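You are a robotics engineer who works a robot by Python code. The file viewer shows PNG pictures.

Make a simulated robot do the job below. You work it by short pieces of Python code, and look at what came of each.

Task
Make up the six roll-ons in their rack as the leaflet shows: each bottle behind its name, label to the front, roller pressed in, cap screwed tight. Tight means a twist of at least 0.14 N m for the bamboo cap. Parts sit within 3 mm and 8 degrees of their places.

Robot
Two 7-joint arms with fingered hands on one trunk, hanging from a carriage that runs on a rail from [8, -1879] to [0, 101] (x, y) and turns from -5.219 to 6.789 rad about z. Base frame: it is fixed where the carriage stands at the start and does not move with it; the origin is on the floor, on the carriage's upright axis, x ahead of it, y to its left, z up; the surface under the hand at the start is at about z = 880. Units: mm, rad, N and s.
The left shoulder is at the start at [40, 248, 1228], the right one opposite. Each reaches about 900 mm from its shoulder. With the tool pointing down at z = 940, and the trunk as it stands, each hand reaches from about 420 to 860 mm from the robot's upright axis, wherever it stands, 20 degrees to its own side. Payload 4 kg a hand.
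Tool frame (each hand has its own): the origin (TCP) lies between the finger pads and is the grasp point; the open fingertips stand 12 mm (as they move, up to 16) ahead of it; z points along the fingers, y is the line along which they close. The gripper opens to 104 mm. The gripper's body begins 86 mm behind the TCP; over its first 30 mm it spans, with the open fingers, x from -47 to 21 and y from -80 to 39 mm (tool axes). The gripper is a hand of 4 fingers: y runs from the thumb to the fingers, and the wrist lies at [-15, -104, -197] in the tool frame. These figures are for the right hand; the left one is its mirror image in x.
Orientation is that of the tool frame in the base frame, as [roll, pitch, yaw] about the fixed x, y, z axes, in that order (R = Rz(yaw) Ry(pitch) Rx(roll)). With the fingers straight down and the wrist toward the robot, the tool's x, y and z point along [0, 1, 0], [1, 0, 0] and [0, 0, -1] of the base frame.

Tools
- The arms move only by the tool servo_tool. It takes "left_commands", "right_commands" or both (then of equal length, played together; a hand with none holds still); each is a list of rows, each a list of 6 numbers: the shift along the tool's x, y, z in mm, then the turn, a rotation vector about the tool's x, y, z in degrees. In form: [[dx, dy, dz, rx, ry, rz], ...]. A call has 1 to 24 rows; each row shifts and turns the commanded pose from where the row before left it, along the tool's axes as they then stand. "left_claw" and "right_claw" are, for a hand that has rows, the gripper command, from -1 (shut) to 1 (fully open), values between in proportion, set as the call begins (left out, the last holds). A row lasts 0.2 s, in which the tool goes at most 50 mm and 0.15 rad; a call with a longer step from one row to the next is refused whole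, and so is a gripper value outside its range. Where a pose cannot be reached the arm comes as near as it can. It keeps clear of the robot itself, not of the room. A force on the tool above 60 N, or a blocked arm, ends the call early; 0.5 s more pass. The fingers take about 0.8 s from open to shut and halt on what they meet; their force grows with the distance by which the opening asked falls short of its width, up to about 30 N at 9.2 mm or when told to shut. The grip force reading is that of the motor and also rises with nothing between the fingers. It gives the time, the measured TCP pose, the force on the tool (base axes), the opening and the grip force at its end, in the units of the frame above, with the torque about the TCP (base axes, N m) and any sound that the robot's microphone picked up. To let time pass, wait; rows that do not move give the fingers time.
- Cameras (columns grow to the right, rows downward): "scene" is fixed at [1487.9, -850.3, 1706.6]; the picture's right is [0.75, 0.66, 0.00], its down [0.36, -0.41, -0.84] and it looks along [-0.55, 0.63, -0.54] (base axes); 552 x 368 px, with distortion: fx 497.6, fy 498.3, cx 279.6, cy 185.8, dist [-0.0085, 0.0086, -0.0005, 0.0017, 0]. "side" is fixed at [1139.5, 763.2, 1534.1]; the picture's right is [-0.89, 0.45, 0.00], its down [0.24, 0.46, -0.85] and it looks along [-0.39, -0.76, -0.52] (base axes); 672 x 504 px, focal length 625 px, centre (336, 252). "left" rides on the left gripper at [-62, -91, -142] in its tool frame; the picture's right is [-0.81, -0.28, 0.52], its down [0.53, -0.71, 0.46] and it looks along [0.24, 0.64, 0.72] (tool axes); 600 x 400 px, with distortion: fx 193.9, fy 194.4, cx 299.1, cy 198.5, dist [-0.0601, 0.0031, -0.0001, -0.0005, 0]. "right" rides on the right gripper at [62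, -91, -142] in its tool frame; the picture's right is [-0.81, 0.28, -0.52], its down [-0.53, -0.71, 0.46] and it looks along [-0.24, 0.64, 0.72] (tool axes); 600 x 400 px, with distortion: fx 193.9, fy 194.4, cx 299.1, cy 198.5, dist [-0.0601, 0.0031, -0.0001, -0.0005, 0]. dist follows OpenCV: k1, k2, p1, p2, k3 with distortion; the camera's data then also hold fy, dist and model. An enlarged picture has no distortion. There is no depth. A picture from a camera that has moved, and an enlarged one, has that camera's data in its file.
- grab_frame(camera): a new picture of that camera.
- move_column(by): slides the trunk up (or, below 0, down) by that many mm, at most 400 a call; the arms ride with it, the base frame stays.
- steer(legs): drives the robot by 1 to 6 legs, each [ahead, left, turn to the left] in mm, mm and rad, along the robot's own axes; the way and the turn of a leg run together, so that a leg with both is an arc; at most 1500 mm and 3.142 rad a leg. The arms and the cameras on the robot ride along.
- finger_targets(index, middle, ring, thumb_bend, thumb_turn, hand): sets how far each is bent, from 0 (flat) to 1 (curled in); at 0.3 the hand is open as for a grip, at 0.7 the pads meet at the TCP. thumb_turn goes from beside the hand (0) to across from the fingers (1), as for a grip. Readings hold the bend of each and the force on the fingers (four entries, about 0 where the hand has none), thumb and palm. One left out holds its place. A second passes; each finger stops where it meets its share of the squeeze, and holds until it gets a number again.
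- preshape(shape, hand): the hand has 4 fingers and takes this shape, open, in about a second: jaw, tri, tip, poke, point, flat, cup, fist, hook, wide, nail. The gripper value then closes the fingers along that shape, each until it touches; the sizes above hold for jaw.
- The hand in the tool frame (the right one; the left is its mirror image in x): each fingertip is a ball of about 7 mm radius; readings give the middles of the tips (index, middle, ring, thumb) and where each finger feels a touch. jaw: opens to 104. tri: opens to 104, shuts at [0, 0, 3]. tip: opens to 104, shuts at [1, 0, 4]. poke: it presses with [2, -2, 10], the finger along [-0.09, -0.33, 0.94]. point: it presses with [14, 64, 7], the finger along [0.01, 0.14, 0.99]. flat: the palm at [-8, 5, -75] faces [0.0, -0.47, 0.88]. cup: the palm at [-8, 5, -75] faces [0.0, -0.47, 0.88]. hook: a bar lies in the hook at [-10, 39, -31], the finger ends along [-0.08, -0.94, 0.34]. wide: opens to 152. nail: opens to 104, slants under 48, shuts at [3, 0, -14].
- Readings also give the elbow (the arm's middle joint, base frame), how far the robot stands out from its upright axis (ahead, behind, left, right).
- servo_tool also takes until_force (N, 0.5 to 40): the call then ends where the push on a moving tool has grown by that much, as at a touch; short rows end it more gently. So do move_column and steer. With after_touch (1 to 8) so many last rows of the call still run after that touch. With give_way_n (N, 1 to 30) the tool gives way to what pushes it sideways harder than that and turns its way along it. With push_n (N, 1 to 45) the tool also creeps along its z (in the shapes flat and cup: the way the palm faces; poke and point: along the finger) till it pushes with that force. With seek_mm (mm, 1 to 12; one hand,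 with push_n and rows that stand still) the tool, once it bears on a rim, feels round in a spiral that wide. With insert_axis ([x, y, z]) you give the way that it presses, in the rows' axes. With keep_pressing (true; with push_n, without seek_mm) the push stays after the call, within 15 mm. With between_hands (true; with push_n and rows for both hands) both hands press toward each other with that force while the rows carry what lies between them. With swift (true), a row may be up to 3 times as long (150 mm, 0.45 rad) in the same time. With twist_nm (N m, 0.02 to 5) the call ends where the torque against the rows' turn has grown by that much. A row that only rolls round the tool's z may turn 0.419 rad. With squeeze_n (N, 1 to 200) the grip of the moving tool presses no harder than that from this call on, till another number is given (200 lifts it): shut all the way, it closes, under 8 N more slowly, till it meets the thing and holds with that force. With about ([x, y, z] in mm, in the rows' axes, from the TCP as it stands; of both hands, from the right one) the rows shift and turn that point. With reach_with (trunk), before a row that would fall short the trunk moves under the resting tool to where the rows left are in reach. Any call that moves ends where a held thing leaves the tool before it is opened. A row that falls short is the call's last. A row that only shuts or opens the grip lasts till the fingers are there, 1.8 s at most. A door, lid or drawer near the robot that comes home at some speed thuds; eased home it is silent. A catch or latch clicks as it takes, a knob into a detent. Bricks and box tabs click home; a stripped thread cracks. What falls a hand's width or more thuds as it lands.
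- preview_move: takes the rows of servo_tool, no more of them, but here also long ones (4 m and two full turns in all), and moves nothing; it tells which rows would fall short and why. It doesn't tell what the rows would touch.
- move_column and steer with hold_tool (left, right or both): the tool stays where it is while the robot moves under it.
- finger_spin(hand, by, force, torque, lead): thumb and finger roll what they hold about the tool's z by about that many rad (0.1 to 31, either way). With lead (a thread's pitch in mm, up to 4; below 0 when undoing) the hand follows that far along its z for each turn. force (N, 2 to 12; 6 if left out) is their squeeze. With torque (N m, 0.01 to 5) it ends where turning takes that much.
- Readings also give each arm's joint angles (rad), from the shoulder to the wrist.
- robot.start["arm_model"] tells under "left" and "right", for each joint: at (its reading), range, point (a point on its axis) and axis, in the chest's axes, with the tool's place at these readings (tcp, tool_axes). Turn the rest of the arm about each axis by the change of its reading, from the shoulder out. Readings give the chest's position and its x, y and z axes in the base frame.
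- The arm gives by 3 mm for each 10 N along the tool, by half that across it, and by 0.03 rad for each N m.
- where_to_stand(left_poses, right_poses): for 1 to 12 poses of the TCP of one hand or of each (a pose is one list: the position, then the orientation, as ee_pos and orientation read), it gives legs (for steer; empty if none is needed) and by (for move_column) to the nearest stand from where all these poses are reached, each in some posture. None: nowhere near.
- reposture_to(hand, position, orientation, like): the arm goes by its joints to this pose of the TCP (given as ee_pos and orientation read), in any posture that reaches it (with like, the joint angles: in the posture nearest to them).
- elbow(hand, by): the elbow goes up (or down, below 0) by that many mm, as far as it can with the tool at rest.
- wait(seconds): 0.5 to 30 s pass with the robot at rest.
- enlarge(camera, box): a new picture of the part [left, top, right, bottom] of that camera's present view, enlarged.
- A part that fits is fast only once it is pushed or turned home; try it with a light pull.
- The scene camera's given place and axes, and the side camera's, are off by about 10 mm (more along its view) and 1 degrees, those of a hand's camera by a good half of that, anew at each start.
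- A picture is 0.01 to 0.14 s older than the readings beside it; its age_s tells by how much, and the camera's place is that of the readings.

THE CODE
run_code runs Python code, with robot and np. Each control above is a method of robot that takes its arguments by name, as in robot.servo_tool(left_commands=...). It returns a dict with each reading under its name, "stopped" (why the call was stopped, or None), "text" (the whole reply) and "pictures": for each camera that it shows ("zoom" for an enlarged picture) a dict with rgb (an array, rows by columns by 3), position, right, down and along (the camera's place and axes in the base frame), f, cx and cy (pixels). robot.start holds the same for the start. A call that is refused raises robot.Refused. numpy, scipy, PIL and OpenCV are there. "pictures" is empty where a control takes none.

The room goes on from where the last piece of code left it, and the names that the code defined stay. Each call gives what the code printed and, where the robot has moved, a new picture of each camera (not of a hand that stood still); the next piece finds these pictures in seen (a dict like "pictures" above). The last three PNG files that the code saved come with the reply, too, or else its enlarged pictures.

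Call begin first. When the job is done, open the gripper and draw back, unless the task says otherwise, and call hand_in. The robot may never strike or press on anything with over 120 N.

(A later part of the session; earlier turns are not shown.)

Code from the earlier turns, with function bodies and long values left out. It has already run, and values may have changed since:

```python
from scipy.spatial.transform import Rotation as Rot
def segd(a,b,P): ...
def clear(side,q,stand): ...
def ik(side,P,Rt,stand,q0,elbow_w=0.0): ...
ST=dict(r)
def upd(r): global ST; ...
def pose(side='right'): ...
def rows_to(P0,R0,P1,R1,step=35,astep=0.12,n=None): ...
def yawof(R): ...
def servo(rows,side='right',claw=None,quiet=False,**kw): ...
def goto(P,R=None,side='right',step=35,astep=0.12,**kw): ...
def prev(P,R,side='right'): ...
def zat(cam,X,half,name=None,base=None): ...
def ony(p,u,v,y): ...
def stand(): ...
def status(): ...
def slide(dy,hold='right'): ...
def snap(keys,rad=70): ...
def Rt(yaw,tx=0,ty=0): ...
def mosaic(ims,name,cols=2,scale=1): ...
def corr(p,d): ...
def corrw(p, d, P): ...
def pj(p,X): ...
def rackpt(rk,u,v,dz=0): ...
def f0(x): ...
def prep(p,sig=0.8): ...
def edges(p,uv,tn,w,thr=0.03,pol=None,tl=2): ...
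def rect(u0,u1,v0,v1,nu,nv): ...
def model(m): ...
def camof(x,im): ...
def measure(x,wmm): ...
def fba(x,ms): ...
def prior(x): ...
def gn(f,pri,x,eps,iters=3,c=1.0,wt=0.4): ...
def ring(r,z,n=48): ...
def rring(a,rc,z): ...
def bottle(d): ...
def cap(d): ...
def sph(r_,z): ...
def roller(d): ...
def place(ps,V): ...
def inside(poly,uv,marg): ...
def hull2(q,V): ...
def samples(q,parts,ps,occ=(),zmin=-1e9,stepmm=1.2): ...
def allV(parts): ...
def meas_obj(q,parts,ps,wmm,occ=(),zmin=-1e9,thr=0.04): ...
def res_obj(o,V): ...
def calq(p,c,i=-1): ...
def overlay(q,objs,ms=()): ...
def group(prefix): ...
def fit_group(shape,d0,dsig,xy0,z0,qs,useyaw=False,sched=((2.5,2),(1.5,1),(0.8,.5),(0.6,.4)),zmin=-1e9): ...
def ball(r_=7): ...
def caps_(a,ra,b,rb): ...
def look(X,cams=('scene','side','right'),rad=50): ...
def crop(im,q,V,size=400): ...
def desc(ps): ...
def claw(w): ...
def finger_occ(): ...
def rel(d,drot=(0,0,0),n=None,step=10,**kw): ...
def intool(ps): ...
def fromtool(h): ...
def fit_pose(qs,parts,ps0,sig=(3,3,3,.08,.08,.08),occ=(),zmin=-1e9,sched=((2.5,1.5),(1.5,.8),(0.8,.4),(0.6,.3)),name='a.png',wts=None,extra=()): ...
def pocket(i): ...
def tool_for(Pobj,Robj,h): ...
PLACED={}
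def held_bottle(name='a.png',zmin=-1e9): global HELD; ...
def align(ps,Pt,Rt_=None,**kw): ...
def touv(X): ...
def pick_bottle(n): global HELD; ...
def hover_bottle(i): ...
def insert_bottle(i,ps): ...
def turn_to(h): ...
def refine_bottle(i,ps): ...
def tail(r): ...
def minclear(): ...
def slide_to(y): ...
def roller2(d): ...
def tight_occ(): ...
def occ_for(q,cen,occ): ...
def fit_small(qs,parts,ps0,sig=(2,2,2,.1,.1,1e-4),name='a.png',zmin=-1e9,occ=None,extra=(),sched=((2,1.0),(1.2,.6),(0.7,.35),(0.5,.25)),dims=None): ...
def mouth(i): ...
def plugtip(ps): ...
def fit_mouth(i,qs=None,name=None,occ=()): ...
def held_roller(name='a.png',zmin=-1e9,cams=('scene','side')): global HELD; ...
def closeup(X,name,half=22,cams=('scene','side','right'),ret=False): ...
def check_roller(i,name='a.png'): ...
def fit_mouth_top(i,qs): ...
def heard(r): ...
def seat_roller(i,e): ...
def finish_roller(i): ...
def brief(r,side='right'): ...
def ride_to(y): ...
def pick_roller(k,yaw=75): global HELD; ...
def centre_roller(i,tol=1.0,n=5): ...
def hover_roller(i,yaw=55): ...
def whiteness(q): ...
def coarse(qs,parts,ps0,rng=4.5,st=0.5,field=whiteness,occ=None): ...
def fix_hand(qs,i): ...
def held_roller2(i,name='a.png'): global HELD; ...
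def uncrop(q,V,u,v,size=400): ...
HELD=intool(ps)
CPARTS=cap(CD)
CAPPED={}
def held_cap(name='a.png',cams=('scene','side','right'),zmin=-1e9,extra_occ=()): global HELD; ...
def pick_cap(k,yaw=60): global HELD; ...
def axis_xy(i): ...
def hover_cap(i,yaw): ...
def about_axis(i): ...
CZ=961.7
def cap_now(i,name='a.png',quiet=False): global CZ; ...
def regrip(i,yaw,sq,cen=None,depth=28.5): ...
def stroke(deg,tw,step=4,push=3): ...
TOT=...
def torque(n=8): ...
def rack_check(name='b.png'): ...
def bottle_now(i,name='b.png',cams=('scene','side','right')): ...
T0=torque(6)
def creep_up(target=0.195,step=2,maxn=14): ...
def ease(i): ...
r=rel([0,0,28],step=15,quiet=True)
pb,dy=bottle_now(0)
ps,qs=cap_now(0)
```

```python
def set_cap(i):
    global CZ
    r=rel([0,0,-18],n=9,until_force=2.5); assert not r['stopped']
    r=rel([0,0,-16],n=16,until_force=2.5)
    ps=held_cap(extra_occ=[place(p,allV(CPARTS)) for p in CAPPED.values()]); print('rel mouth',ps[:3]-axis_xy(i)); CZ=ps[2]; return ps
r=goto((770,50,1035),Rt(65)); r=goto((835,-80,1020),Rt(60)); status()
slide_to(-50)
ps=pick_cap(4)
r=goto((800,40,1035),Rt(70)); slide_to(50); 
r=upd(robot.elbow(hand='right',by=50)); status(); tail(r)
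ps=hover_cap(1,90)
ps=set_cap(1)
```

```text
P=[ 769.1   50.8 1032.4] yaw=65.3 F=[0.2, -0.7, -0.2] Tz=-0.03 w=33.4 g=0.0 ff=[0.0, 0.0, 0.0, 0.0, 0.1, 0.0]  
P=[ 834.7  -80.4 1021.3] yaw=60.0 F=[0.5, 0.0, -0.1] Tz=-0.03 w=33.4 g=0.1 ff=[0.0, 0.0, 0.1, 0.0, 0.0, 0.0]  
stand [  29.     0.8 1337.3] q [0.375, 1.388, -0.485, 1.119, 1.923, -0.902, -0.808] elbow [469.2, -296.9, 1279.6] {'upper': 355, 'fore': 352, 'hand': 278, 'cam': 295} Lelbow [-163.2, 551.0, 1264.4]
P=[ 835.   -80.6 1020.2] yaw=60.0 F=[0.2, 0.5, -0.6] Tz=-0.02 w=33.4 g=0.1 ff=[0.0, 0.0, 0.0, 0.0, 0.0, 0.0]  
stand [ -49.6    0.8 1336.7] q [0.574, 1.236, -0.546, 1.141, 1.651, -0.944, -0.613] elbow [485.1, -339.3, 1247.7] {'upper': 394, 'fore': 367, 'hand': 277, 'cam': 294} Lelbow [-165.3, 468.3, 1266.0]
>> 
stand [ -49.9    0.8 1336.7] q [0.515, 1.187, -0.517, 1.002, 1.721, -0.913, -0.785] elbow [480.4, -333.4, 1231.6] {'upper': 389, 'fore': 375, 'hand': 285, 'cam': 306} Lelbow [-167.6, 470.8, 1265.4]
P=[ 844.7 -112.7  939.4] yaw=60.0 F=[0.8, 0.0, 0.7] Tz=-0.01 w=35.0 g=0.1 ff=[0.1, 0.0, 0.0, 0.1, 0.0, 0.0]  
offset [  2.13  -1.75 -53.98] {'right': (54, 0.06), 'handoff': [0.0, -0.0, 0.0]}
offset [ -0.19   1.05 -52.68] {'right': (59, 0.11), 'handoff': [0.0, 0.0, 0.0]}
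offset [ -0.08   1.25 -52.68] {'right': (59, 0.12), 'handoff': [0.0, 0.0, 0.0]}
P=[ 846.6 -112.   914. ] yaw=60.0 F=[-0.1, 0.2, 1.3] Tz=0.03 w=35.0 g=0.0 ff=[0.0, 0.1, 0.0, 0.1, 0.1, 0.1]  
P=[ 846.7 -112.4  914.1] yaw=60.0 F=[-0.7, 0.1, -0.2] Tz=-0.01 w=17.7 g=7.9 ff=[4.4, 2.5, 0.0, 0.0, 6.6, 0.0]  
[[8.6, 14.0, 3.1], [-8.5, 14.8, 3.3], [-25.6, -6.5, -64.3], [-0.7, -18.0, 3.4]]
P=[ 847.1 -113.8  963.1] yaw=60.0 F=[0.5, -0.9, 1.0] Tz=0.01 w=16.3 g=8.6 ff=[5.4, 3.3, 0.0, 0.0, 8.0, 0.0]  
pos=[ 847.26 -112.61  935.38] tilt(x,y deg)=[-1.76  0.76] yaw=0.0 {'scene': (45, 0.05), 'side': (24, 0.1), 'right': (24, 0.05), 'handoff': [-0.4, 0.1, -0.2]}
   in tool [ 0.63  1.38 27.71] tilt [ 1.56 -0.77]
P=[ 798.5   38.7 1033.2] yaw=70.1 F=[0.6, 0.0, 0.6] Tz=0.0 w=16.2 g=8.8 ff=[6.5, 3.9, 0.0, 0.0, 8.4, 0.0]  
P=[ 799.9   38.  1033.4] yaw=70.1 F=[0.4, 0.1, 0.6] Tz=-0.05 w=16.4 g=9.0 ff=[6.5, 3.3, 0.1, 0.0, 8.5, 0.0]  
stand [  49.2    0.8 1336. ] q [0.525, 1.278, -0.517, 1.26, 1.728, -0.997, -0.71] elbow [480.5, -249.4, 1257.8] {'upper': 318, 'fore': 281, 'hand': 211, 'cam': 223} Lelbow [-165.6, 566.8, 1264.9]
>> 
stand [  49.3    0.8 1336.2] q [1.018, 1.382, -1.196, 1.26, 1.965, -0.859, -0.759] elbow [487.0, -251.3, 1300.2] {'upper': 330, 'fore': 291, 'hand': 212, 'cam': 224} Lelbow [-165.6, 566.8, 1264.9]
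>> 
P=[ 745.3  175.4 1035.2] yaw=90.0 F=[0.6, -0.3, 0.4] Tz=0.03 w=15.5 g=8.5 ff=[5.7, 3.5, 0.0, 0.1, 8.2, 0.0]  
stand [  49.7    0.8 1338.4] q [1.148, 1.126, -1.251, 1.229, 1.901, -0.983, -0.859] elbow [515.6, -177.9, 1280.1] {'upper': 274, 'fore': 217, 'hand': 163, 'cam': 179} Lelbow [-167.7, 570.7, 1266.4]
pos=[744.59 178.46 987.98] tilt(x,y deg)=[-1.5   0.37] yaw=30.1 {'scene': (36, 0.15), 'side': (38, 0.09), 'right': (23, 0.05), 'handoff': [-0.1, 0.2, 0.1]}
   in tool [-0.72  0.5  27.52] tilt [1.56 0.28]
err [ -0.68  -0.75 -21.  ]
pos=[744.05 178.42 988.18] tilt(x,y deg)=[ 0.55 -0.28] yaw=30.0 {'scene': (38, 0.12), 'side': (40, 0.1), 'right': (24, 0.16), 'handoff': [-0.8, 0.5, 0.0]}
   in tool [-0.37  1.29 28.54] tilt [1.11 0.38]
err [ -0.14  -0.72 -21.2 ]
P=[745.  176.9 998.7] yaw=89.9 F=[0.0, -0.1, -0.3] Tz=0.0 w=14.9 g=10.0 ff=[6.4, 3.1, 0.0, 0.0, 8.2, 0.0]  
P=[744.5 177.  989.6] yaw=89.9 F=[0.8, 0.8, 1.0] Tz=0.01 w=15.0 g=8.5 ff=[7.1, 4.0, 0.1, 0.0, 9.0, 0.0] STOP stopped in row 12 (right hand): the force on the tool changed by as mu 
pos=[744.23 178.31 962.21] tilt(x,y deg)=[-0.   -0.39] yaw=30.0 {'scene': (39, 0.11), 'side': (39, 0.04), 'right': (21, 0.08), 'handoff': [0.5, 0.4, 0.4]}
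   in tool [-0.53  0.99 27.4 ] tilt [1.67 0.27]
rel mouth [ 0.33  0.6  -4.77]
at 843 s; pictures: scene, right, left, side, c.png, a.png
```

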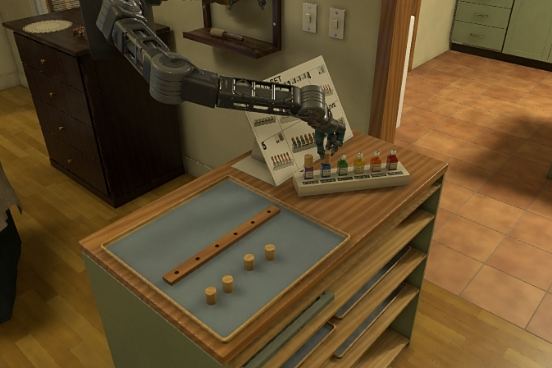

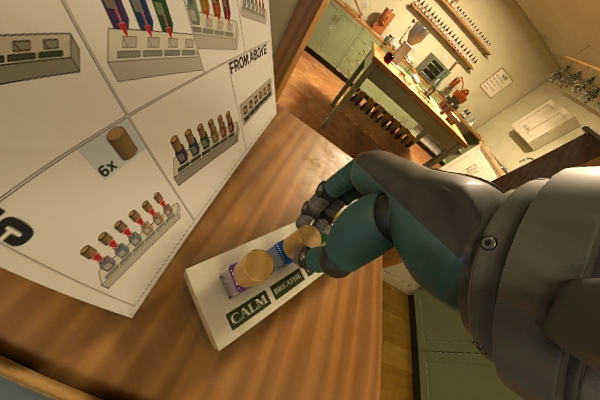

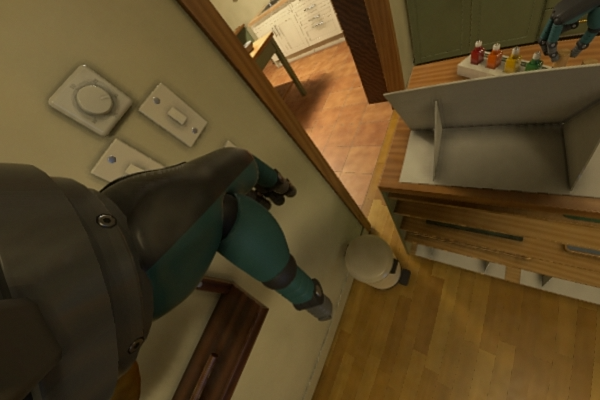

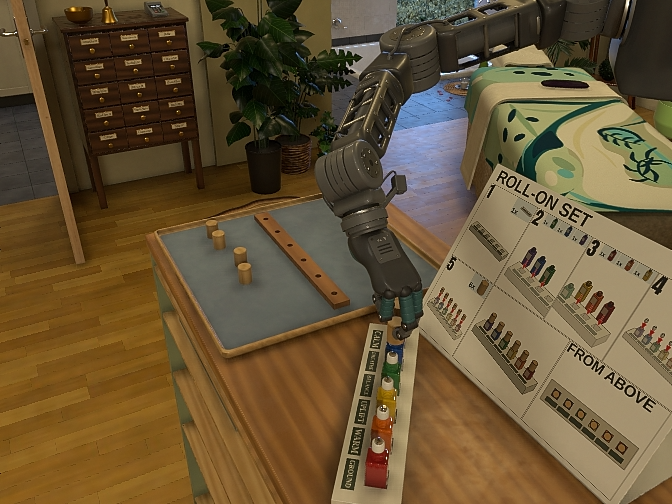

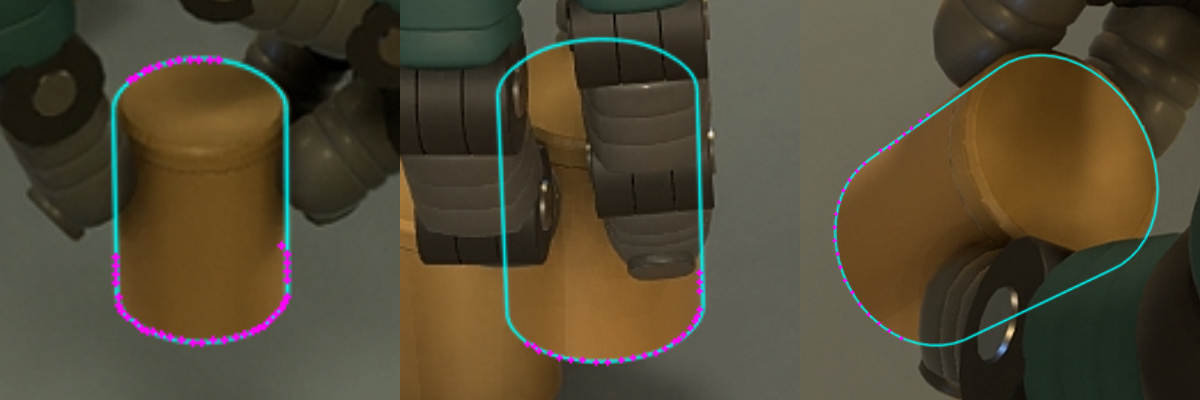

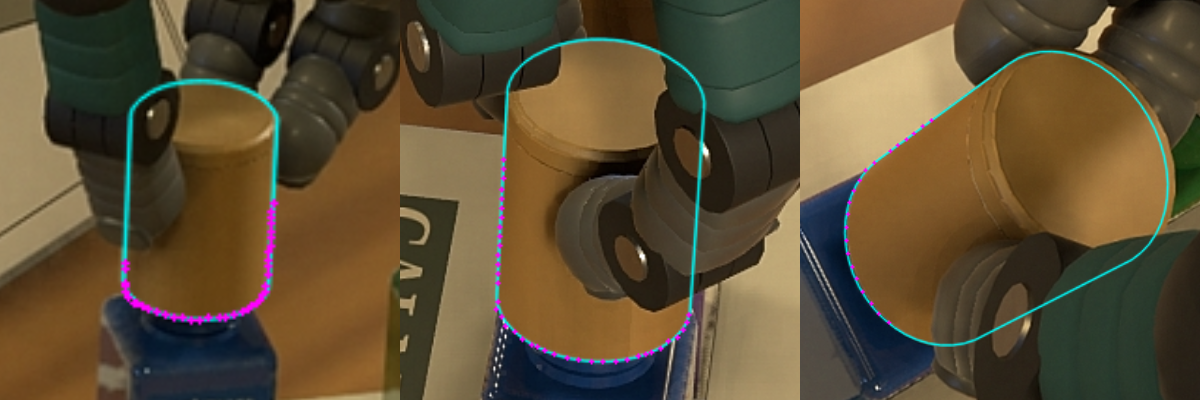

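```python
def stroke(deg,tw,step=4,push=3,ab=(0,1.0,0)):
    P,R=pose(); y0=yawof(R); n=int(round(deg/step)); rv=[float(x) for x in R.T@np.array([0,0,-step])]
    r=servo([[0,0,0]+rv]*n,about=[float(a) for a in ab],push_n=push,twist_nm=tw,quiet=True); d=y0-yawof(pose()[1]); return r,d
def regrip(i,yaw,sq,depth=28.5):
    r=servo([[0]*6]*2,claw=claw(33),quiet=True)
    P,R=pose(); M=axis_xy(i); R1=Rt(yaw); T=np.r_[M[:2],CZ+depth]-R1[:,1]*1.0
    r=goto(T,R1,astep=0.14,quiet=True); assert not r['stopped'],r['stopped']
    assert max(r['right_finger forces'])<1.5,r['right_finger forces']
    P,R=pose(); e=T-P
    if np.linalg.norm(e)>1.8: r=rel(e*0.6,n=1,quiet=True)
    r=servo([[0]*6]*2,claw=-1,squeeze_n=sq,quiet=True); r=upd(robot.wait(seconds=0.5)); return r
def run_down(i,yaw,deg,n,first=False,lim=108):
    global TOT
    if first: TOT=0
    for k in range(n):
        if not(first and k==0): regrip(i,yaw,11)
        ab=(HELD[0][0]*.6,HELD[0][1]*.6+.4,0) if first and k==0 else (0,1.0,0)
        r,d=stroke(deg,0.09,ab=ab); TOT+=d; z0=CZ; ps,qs=cap_now(i,quiet=True)
        print(f"turned {d:.0f} total {TOT:.0f} z {CZ:.2f} off {ps[:2]-axis_xy(i)[:2]} tilt {np.degrees(Rot.from_rotvec(ps[3:]).as_matrix()[:2,2])} Tz {r['right_wrist_torque'][2]} F {r['right_ft_force']} ff {r['right_finger forces'][:3]} clear {minclear()}",heard(r) or '',r['stopped'] or '')
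        if r['stopped'] or heard(r) or (k>0 and z0-CZ<0.05): break
        if minclear()<lim:
            r2=upd(robot.elbow(hand='right',by=40)); print('  elbow up',minclear())
            if minclear()<lim-8: break
    return r
r=run_down(1,94,76,8,first=True)
```

```text
turned 76 total 76 z 961.62 off [-1.32  0.96] tilt [0.   0.52] Tz -0.02 F [0.1, -0.5, 3.1] ff [6.4, 3.6, 0.0] clear 130  
turned 76 total 152 z 961.08 off [-1.43  0.86] tilt [-0.11  0.01] Tz 0.02 F [0.3, -0.6, 4.1] ff [6.3, 5.4, 0.1] clear 131  
turned 76 total 228 z 960.52 off [-0.03  0.77] tilt [0.24 0.76] Tz 0.03 F [-0.1, -1.1, 2.9] ff [5.2, 5.2, 0.0] clear 130  
turned 76 total 304 z 960.58 off [0.68 3.2 ] tilt [-0.46  1.1 ] Tz -0.01 F [0.2, -1.4, 2.5] ff [6.8, 3.7, 0.1] clear 130
at 877 s; pictures: scene, right, side, a.png
```

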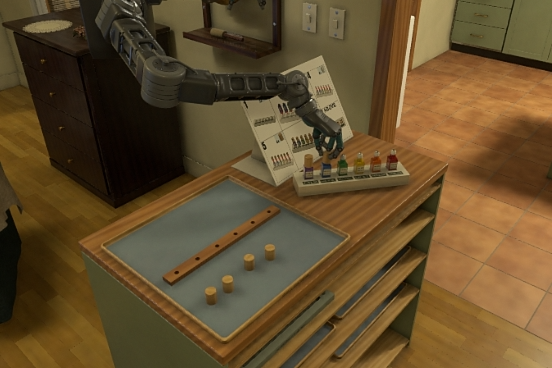

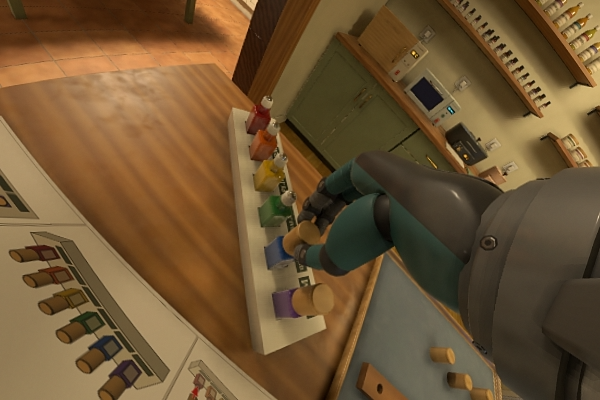

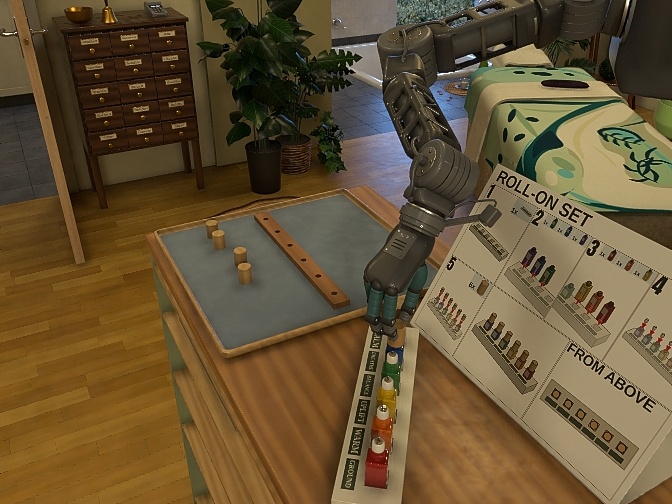

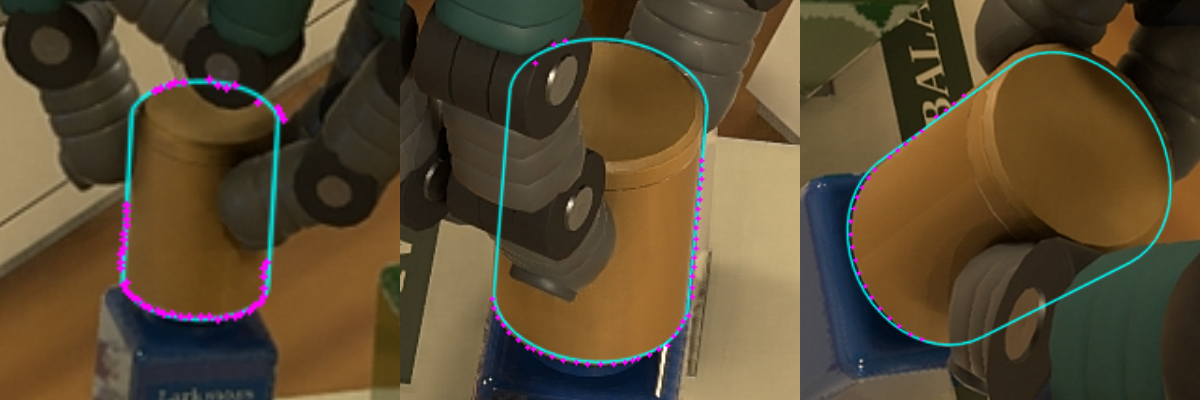

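```python
def run_down(i,yaw,deg,n,first=False,lim=108):
    global TOT
    if first: TOT=0
    zs=[CZ]
    for k in range(n):
        if not(first and k==0): regrip(i,yaw,11)
        ab=(HELD[0][0]*.6,HELD[0][1]*.6+.4,0) if first and k==0 else (0,1.0,0)
        r,d=stroke(deg,0.09,ab=ab); TOT+=d; ps,qs=cap_now(i,quiet=True); zs.append(CZ)
        print(f"turned {d:.0f} total {TOT:.0f} z {CZ:.2f} off {ps[:2]-axis_xy(i)[:2]} tilt {np.degrees(Rot.from_rotvec(ps[3:]).as_matrix()[:2,2])} Tz {r['right_wrist_torque'][2]} F {r['right_ft_force']} ff {r['right_finger forces'][:3]} clear {minclear()}",heard(r) or '',r['stopped'] or '')
        if r['stopped'] or heard(r) or (len(zs)>2 and zs[-3]-CZ<0.25): break
        if minclear()<lim:
            r2=upd(robot.elbow(hand='right',by=40)); print('  elbow up',minclear())
            if minclear()<lim-8: break
    return r
r=run_down(1,94,76,13)
```

```text
turned 76 total 380 z 959.50 off [-0.16  0.41] tilt [-0.23  0.38] Tz 0.02 F [0.6, -0.7, 4.7] ff [5.2, 6.0, 0.0] clear 129  
turned 76 total 456 z 959.00 off [-0.06  0.1 ] tilt [-0.15  0.05] Tz 0.03 F [-0.8, 0.8, 3.0] ff [6.5, 4.4, 0.0] clear 126  
turned 76 total 532 z 958.58 off [-0.58  0.53] tilt [0.07 0.68] Tz 0.06 F [-0.1, -1.3, 2.8] ff [3.6, 6.5, 0.0] clear 124  
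turned 76 total 608 z 958.15 off [-0.64  1.23] tilt [-0.38  1.25] Tz 0.0 F [0.1, -0.4, 3.3] ff [5.4, 6.2, 0.1] clear 126  
turned 76 total 684 z 957.36 off [-0.5   0.43] tilt [-0.03  0.58] Tz 0.02 F [0.1, -0.5, 2.7] ff [3.7, 7.4, 0.0] clear 124  
turned 76 total 760 z 956.81 off [0.08 0.61] tilt [0.04 0.26] Tz 0.01 F [0.2, 0.1, 2.9] ff [7.8, 6.5, 0.0] clear 122  
turned 76 total 836 z 956.43 off [-0.16 -0.09] tilt [-0.02  0.25] Tz 0.01 F [0.9, 1.1, 2.7] ff [5.2, 7.4, 0.1] clear 120  
turned 76 total 912 z 955.88 off [-0.16  0.27] tilt [-0.19  0.1 ] Tz 0.04 F [1.7, 0.3, 3.9] ff [7.0, 5.7, 0.0] clear 118  
turned 76 total 987 z 955.56 off [-0.91  1.49] tilt [-0.21  0.15] Tz 0.02 F [1.0, -1.5, 2.8] ff [5.4, 5.4, 0.0] clear 117  
turned 76 total 1063 z 954.90 off [-0.21  0.05] tilt [0.09 0.2 ] Tz -0.01 F [-0.1, -0.5, 2.3] ff [4.7, 6.3, 0.0] clear 113  
turned 57 total 1120 z 954.78 off [-0.43  0.15] tilt [-0.32  0.08] Tz 0.08 F [1.0, -0.5, 0.4] ff [5.9, 6.1, 0.1] clear 135  stopped in row 15 (right hand): the torque grew by the amount asked; the commanded pose is now the measured one
at 988 s; pictures: scene, right, side, a.png
```

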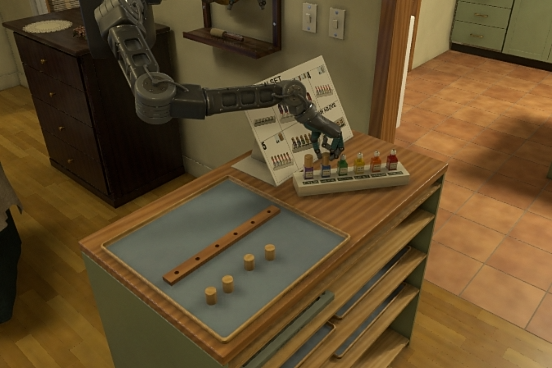

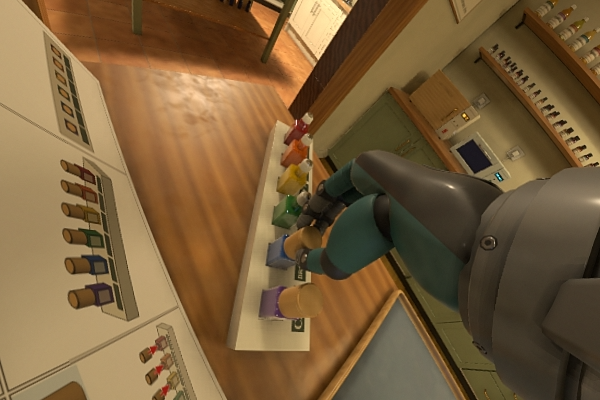

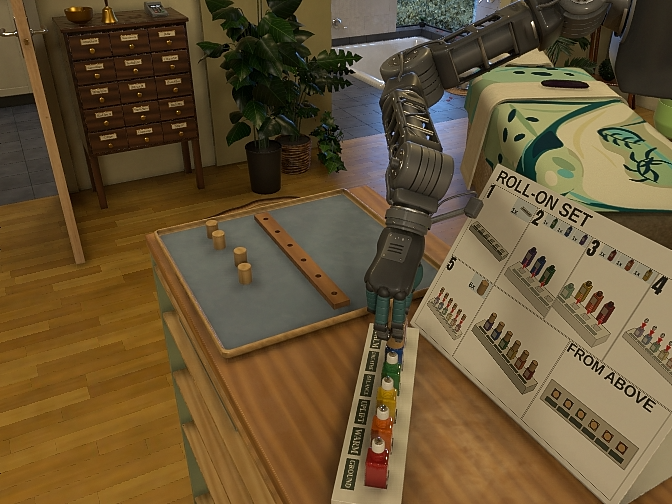

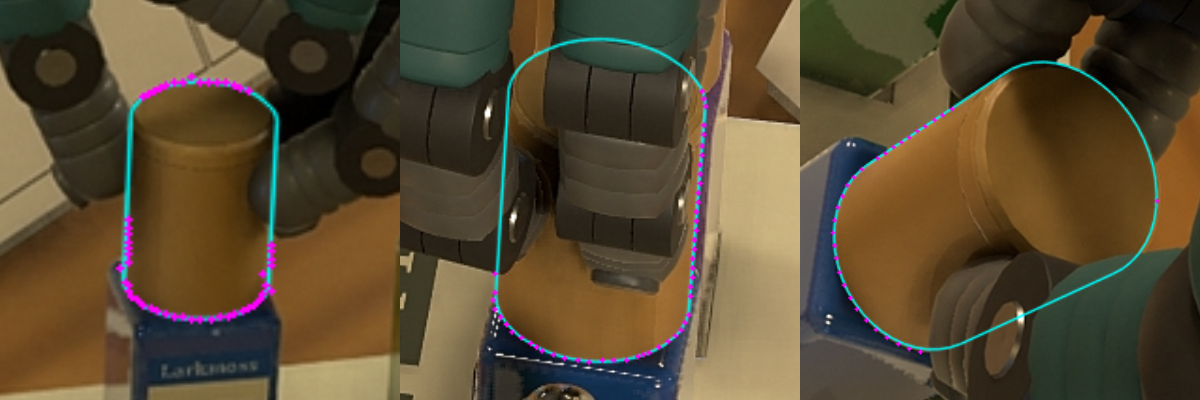

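```python
TIGHT={0:0.196}
def tighten(i,yaw=80):
    r=regrip(i,yaw,22); r=upd(robot.wait(seconds=1.0)); brief(r)
    r=servo([[0,0,0,0,0,2]]*20,about=[0,1.0,0],twist_nm=0.09)
    assert r['stopped']
    T,F,snd=torque(6); print('at stop',round(T,3),F.round(1),snd)
    if T<0.185: T=creep_up(0.185,1.5,12)
    TIGHT[i]=round(T,3); return T
def release_cap(i):
    ease(i)
    r=servo([[0]*6]*2,claw=claw(33),quiet=True)
    r=rel([0,0,22],step=5,until_force=3); r=rel([0,0,30],step=15,quiet=True)
    pb,dy=bottle_now(i); PLACED[i]=pb
    ps,qs=cap_now(i); CAPPED[i]=ps
T=tighten(1)
if T>0.17: release_cap(1)
print(TIGHT)
```

```text
P=[743.  177.4 982.2] yaw=80.2 F=[-0.8, -1.2, 0.6] Tz=0.01 w=18.1 g=15.5 ff=[7.0, 7.8, 0.0, 0.1, 13.6, 0.1]  
P=[742.6 177.5 982. ] yaw=67.4 F=[0.3, 0.5, 1.6] Tz=0.05 w=16.2 g=22.1 ff=[9.9, 11.4, 0.0, 0.0, 18.9, 0.0] STOP stopped in row 7 (right hand): the torque grew by the amount asked; th 
at stop 0.132 [ 1.3 -0.5 -0.1] []
(np.float64(66.4), 0.122) [ 0.7 -0.5  0.1] [11.3, 11.7, 0.0, 0.0, 19.9, 0.1] []
(np.float64(64.7), 0.106) [ 0.1 -0.3 -0.1] [8.8, 12.2, 0.0, 0.0, 19.6, 0.1] []
(np.float64(63.4), 0.126) [ 0.7 -0.1 -0.2] [10.8, 12.8, 0.0, 0.0, 19.8, 0.0] []
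(np.float64(61.5), 0.11) [ 0.8 -0.5  0. ] [12.0, 12.7, 0.0, 0.0, 20.0, 0.0] []
(np.float64(60.4), 0.156) [ 0.6 -1.3 -0.2] [12.4, 12.0, 0.0, 0.0, 19.9, 0.1] []
(np.float64(58.7), 0.144) [ 0.9 -0.7  0.6] [12.3, 11.5, 0.0, 0.0, 20.4, 0.0] []
(np.float64(57.0), -0.038) [-0.1  1.   1.9] [3.7, 13.0, 0.0, 0.1, 14.7, 0.1] []
(np.float64(55.5), -0.062) [-1.4  0.2  0.8] [1.4, 15.2, 0.1, 0.0, 17.5, 0.0] []
(np.float64(54.1), 0.036) [-3.1  6.   0.5] [0.0, 9.1, 0.0, 0.1, 0.0, 0.0] []
(np.float64(52.7), 0.128) [2.8 9.3 0.3] [0.0, 14.6, 0.0, 0.1, 0.1, 0.0] []
(np.float64(51.5), 0.096) [3.6 8.6 1.3] [0.0, 14.3, 0.0, 0.1, 0.1, 0.0] []
(np.float64(49.6), 0.09) [4.1 7.6 1.3] [0.0, 14.9, 0.1, 0.0, 0.1, 0.1] []
{0: 0.196, 1: 0.09}
at 1038 s; pictures: scene, right, side
```

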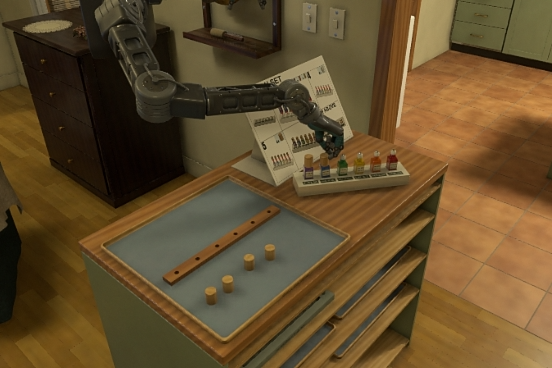

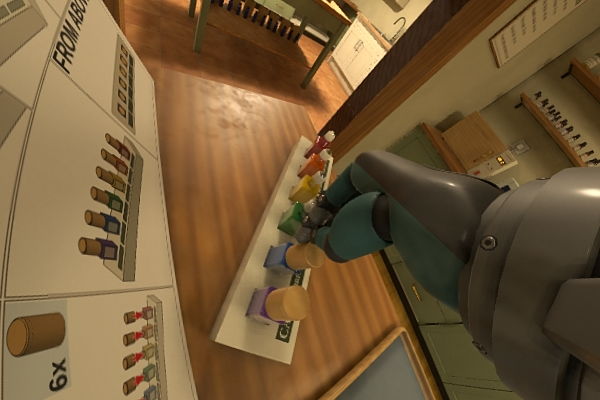

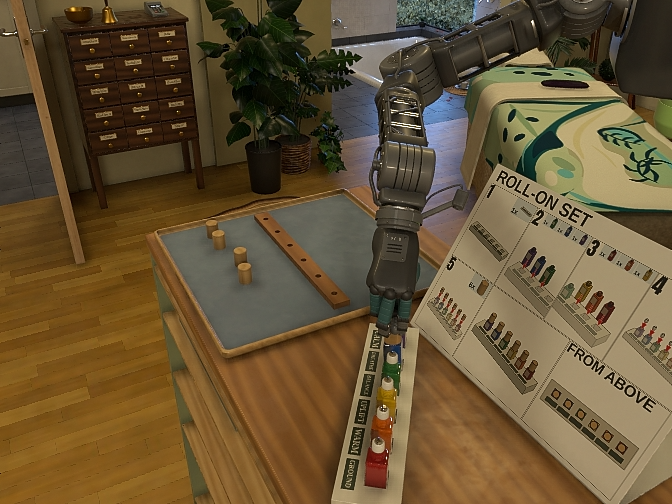

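```python
print(ST['right_fingertips'],ST.get('right_touch'),ST['right_bend'],ST['right_gripper_width'],ST['right_grasp_force'],ST['right_ee_pos'],ST['right_ft_force'])
closeup(axis_xy(1)+[0,0,10],'a.png',42)
d=rack_check()
```

```text
[[5.8, -0.3, 2.3], [-13.7, 4.8, 2.5], [-25.0, -4.3, -65.9], [-2.9, 8.4, -4.3]] [None, [-10.9, 3.7, 1.5], None, None] [0.72, 0.71, 1.0, 0.77, 1.0] 0.4 21.9 [744.2, 182.2, 986.4] [4.1, 7.7, 2.5]
rack shift [-0.05 -0.07] turn deg -0.0 res 0.1 313
at 1038 s; pictures: a.png
```

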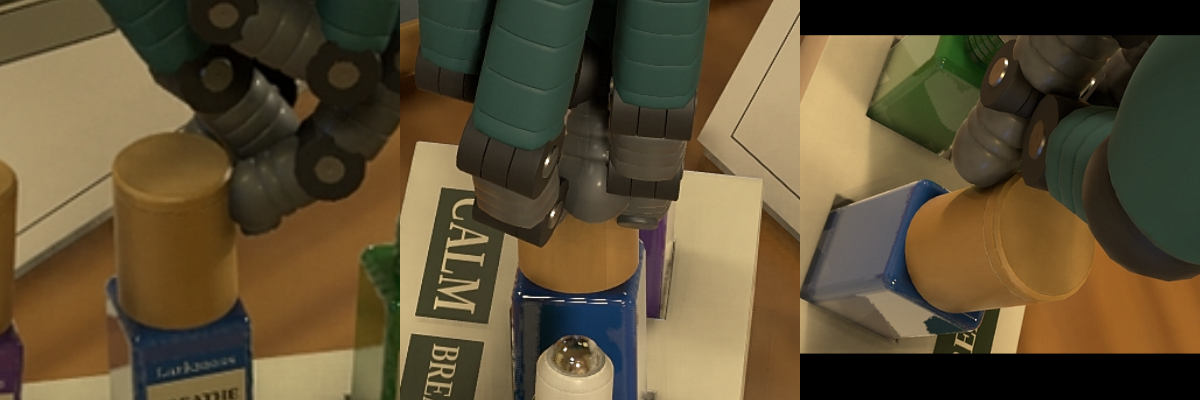

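```python
r=servo([[0,2,0,0,0,0]]*6); r=servo([[0,1,-4,0,0,0]]*3); r=rel([0,0,25],step=8)
r=servo([[0]*6]*3,claw=claw(34),squeeze_n=11); print(r['right_fingertips'])
pb,dy=bottle_now(1); CZ=954.8; ps,qs=cap_now(1)
pb0,dy0=bottle_now(0,name='c.png')
```

```text
P=[748.8 185.2 982.3] yaw=49.3 F=[0.1, 0.2, -0.6] Tz=0.01 w=0.0 g=19.7 ff=[0.0, 0.0, 0.1, 0.1, 0.0, 0.0] STOP stopped in row 6 (right hand): the held thing left the tool; the comma 
P=[750.4 186.8 994.7] yaw=49.4 F=[0.5, -0.5, -0.5] Tz=0.02 w=0.0 g=22.1 ff=[0.0, 0.0, 0.0, 0.1, 0.0, 0.0]  
P=[ 751.1  188.2 1018.5] yaw=49.4 F=[-0.2, -0.5, 0.6] Tz=0.0 w=0.0 g=22.0 ff=[0.1, 0.0, 0.1, 0.0, 0.1, 0.0]  
P=[ 751.1  188.2 1018.5] yaw=49.4 F=[-0.3, -0.1, -1.2] Tz=0.04 w=32.0 g=0.0 ff=[0.0, 0.0, 0.1, 0.0, 0.1, 0.0]  
[[9.2, 23.6, 3.8], [-7.9, 24.1, 3.7], [-24.8, -6.6, -56.3], [0.0, -24.7, 3.0]]
bottle 1 pos=[743.56 178.15 893.84] tilt(x,y deg)=[ 0.18 -0.01] yaw=-36.4 off pocket [ 0.2  -0.44] yaw off 1.3 {'scene': (105, 0.03), 'side': (12, 0.15), 'right': (26, 0.14), 'handoff': [-0.0, 0.3, 0.1]}
cap pos=[743.8  178.68 954.68] tilt(x,y deg)=[-0.23  0.09] yaw=0.0 rel [ -0.11   0.97 -12.3 ] {'scene': (93, 0.12), 'side': (52, 0.08), 'right': (56, 0.09), 'handoff': [0.0, -0.3, 0.2]}
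bottle 0 pos=[711.37 136.62 893.49] tilt(x,y deg)=[0.33 0.15] yaw=-38.4 off pocket [-0.37 -0.51] yaw off -0.7 {'scene': (101, 0.05), 'right': (18, 0.34), 'handoff': [-0.1, 0.1, 0.0]}
at 1044 s; pictures: scene, right, side, b.png, a.png, c.png
```

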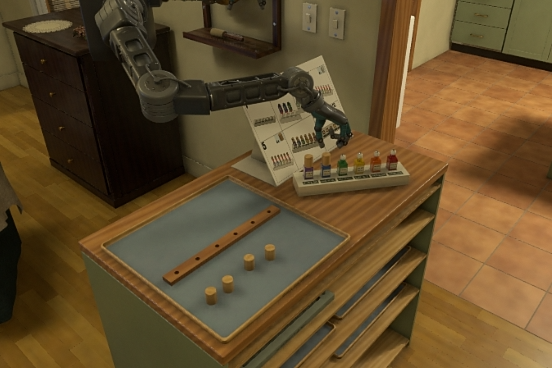

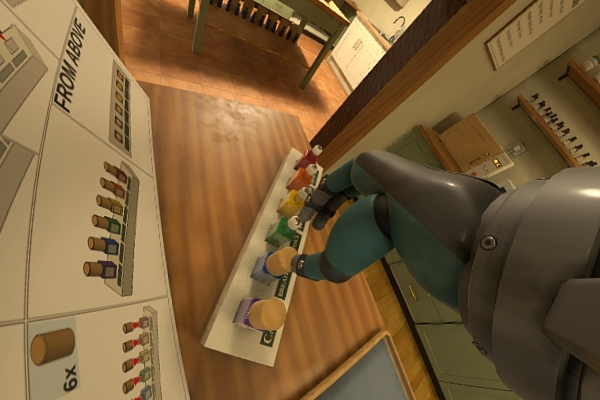

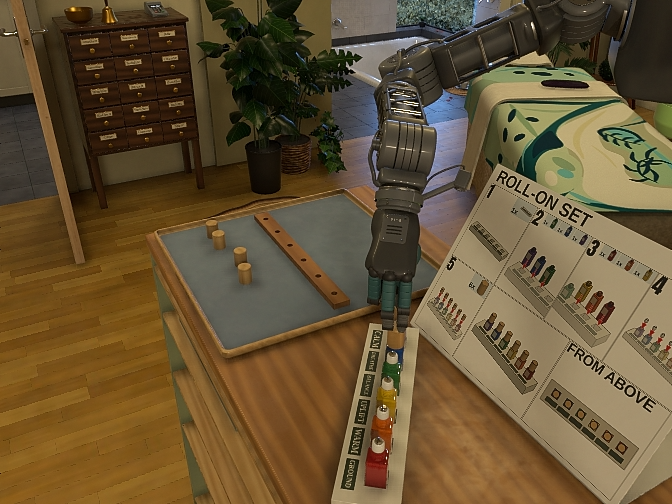

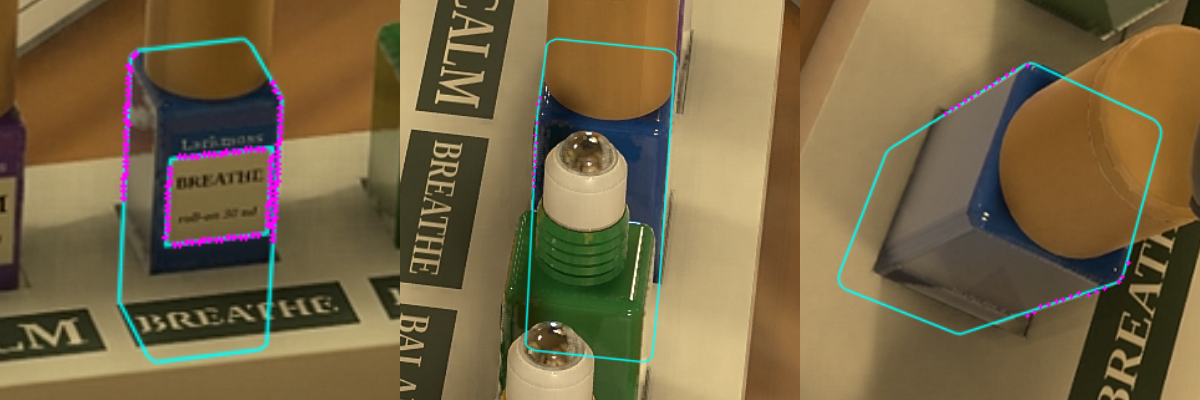

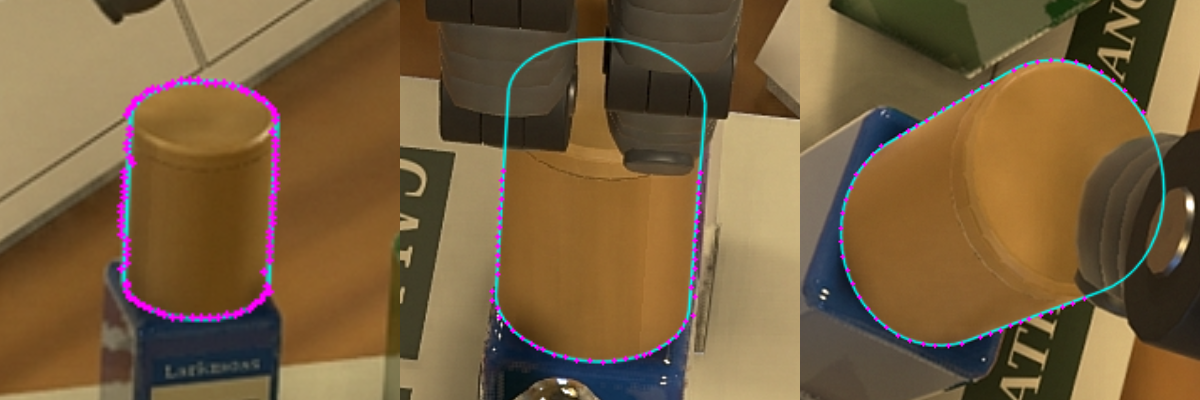

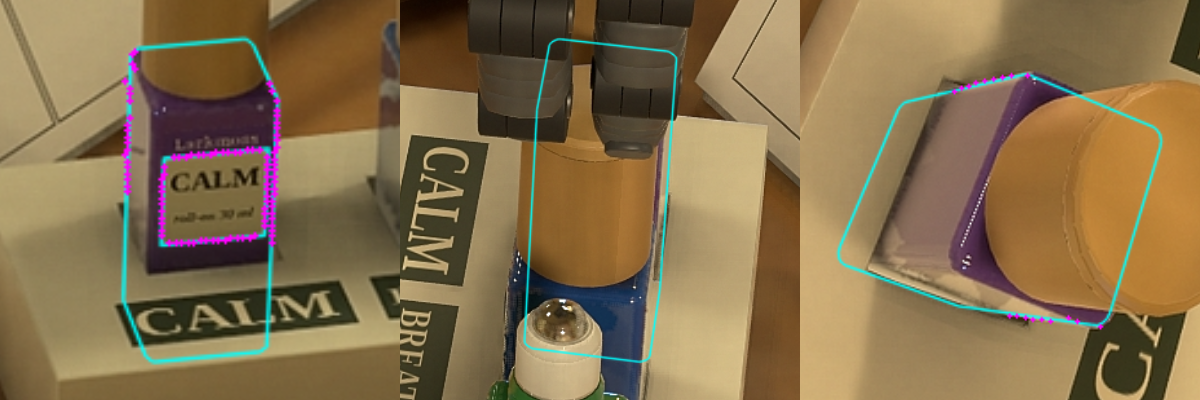

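```python
PLACED[1]=pb
def tq(n=4):
    T=[];F=[];snd=[]
    for k in range(n):
        r=servo([[0]*6],quiet=True); T.append(r['right_wrist_torque'][2]); F.append(r['right_ft_force']); snd+=heard(r)
    return float(np.mean(T)),np.mean(F,0),snd
def hand_offset(i):
    """cap's place relative to the TCP, from the hand camera alone"""
    ps,qs=cap_now(i,name=None,quiet=True)
    p2,info=fit_pose({'right':qs['right']},CPARTS,ps,sig=(2,2,.05,1e-4,1e-4,1e-4),occ=finger_occ(),name=None)
    P,R=pose(); return p2[:3]-P,R
def grip_low(i,yaw,sq=18,depth=23.5):
    M=axis_xy(i); R1=Rt(yaw); T=np.r_[M[:2],CZ+depth]-R1[:,1]*1.0
    r=servo([[0]*6]*2,claw=claw(32),quiet=True)
    P,R=pose(); r=goto(np.r_[T[:2],max(P[2],T[2]+4)],R1,astep=0.14,quiet=True); assert not r['stopped']
    if P[2]>T[2]+22: r=goto(T+[0,0,22],R1,step=8,quiet=True)
    for k in range(3):
        d,R=hand_offset(i); e=d-R[:,1]*1.0
        if np.linalg.norm(e[:2])<0.9: break
        r=rel([e[0]*.6,e[1]*.6,0],n=1,quiet=True)
    r=rel([0,0,T[2]-pose()[0][2]],step=3,until_force=2.5,quiet=True); assert not r['stopped'] and max(r['right_finger forces'])<1.5
    r=servo([[0]*6]*2,claw=-1,squeeze_n=sq,quiet=True)
    for k in range(8):
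        if r['right_grasp_force']>sq-1.5: break
        r=servo([[0]*6]*2,quiet=True)
    brief(r); print(r['right_fingertips'],'centring',e[:2]); return r
def wind(target=0.18,maxdeg=34):
    y0=yawof(pose()[1]); T,F,snd=tq(2); best=0; t0=ST['time_s']
    while y0-yawof(pose()[1])<maxdeg:
        step=4 if T<0.05 else 2.5 if T<0.125 else 1.5
        r=servo([[0,0,0,0,0,step]],about=[0,1.0,0],quiet=True); s0=heard(r)
        T,F,snd=tq(3); n=3
        if T>target-0.02: T2,F,s2=tq(7); T=(3*T+7*T2)/10; snd+=s2; n=10; best=max(best,T)
        ff=ST['right_finger forces']; tip=ST['right_fingertips']
        print(f"{ST['time_s']-t0:.1f}s yaw {yawof(pose()[1]):.1f} T {T:.3f} (n={n}) F {F.round(1)} ff {ff[0]},{ff[1]},{ff[4]} thumb {tip[3]} g {ST['right_grasp_force']}",s0+snd or '')
        if T>=target or s0+snd: break
        if min(ff[0],ff[1])<2.5 or ff[4]<8 or np.linalg.norm(F[:2])>4.5 or tip[3][1]>-10 or tip[3][2]<0: print('grip going: stop'); break
    return T
def ease(i):
    for k in range(8):
        r=servo([[0,0,0,0,0,-2.5]],about=[0,1.0,0],quiet=True); T,F,snd=tq(2); print(' ease',round(yawof(pose()[1]),1),round(T,3),snd or '')
        if T<0.06: break
def open_cap(i):
    r=servo([[0]*6]*2,claw=claw(32),quiet=True); brief(r)
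r=grip_low(1,92); T=wind(); TIGHT[1]=round(T,3); ease(1); open_cap(1)
closeup(axis_xy(1)+[0,0,10],'a.png',42);
```

```text
P=[744.7 177.4 979.2] yaw=91.8 F=[0.1, 0.1, 0.1] Tz=-0.01 w=13.8 g=13.0 ff=[8.0, 4.8, 0.0, 0.0, 12.7, 0.0]  
[[10.1, 13.2, 4.8], [-8.9, 14.3, 4.0], [-24.6, -4.3, -66.1], [-0.2, -16.3, 3.2]] centring [0.14 0.37]
1.5s yaw 87.7 T 0.003 (n=3) F [-0.5  0.4  0.2] ff 7.9,5.0,12.5 thumb [-0.2, -16.3, 3.2] g 12.9 
3.9s yaw 83.8 T 0.087 (n=3) F [-1.6 -0.6 -0.4] ff 11.6,7.6,18.0 thumb [-1.3, -16.8, 2.9] g 17.9 
5.5s yaw 81.6 T 0.153 (n=3) F [-1.4 -1.   0.3] ff 12.4,7.6,18.9 thumb [-2.3, -17.1, 2.9] g 18.0 
9.0s yaw 80.1 T 0.186 (n=10) F [-1.7 -1.9  0.2] ff 12.2,8.0,20.0 thumb [-1.6, -17.6, 2.0] g 18.0 
 ease 82.3 0.15 
 ease 85.0 0.15 
 ease 87.2 0.095 
 ease 89.7 0.015 
P=[745.4 177.8 979.6] yaw=89.7 F=[-0.2, -0.4, 0.4] Tz=0.01 w=33.8 g=0.0 ff=[0.1, 0.0, 0.0, 0.0, 0.1, 0.1]
at 1071 s; pictures: scene, right, side, a.png
```

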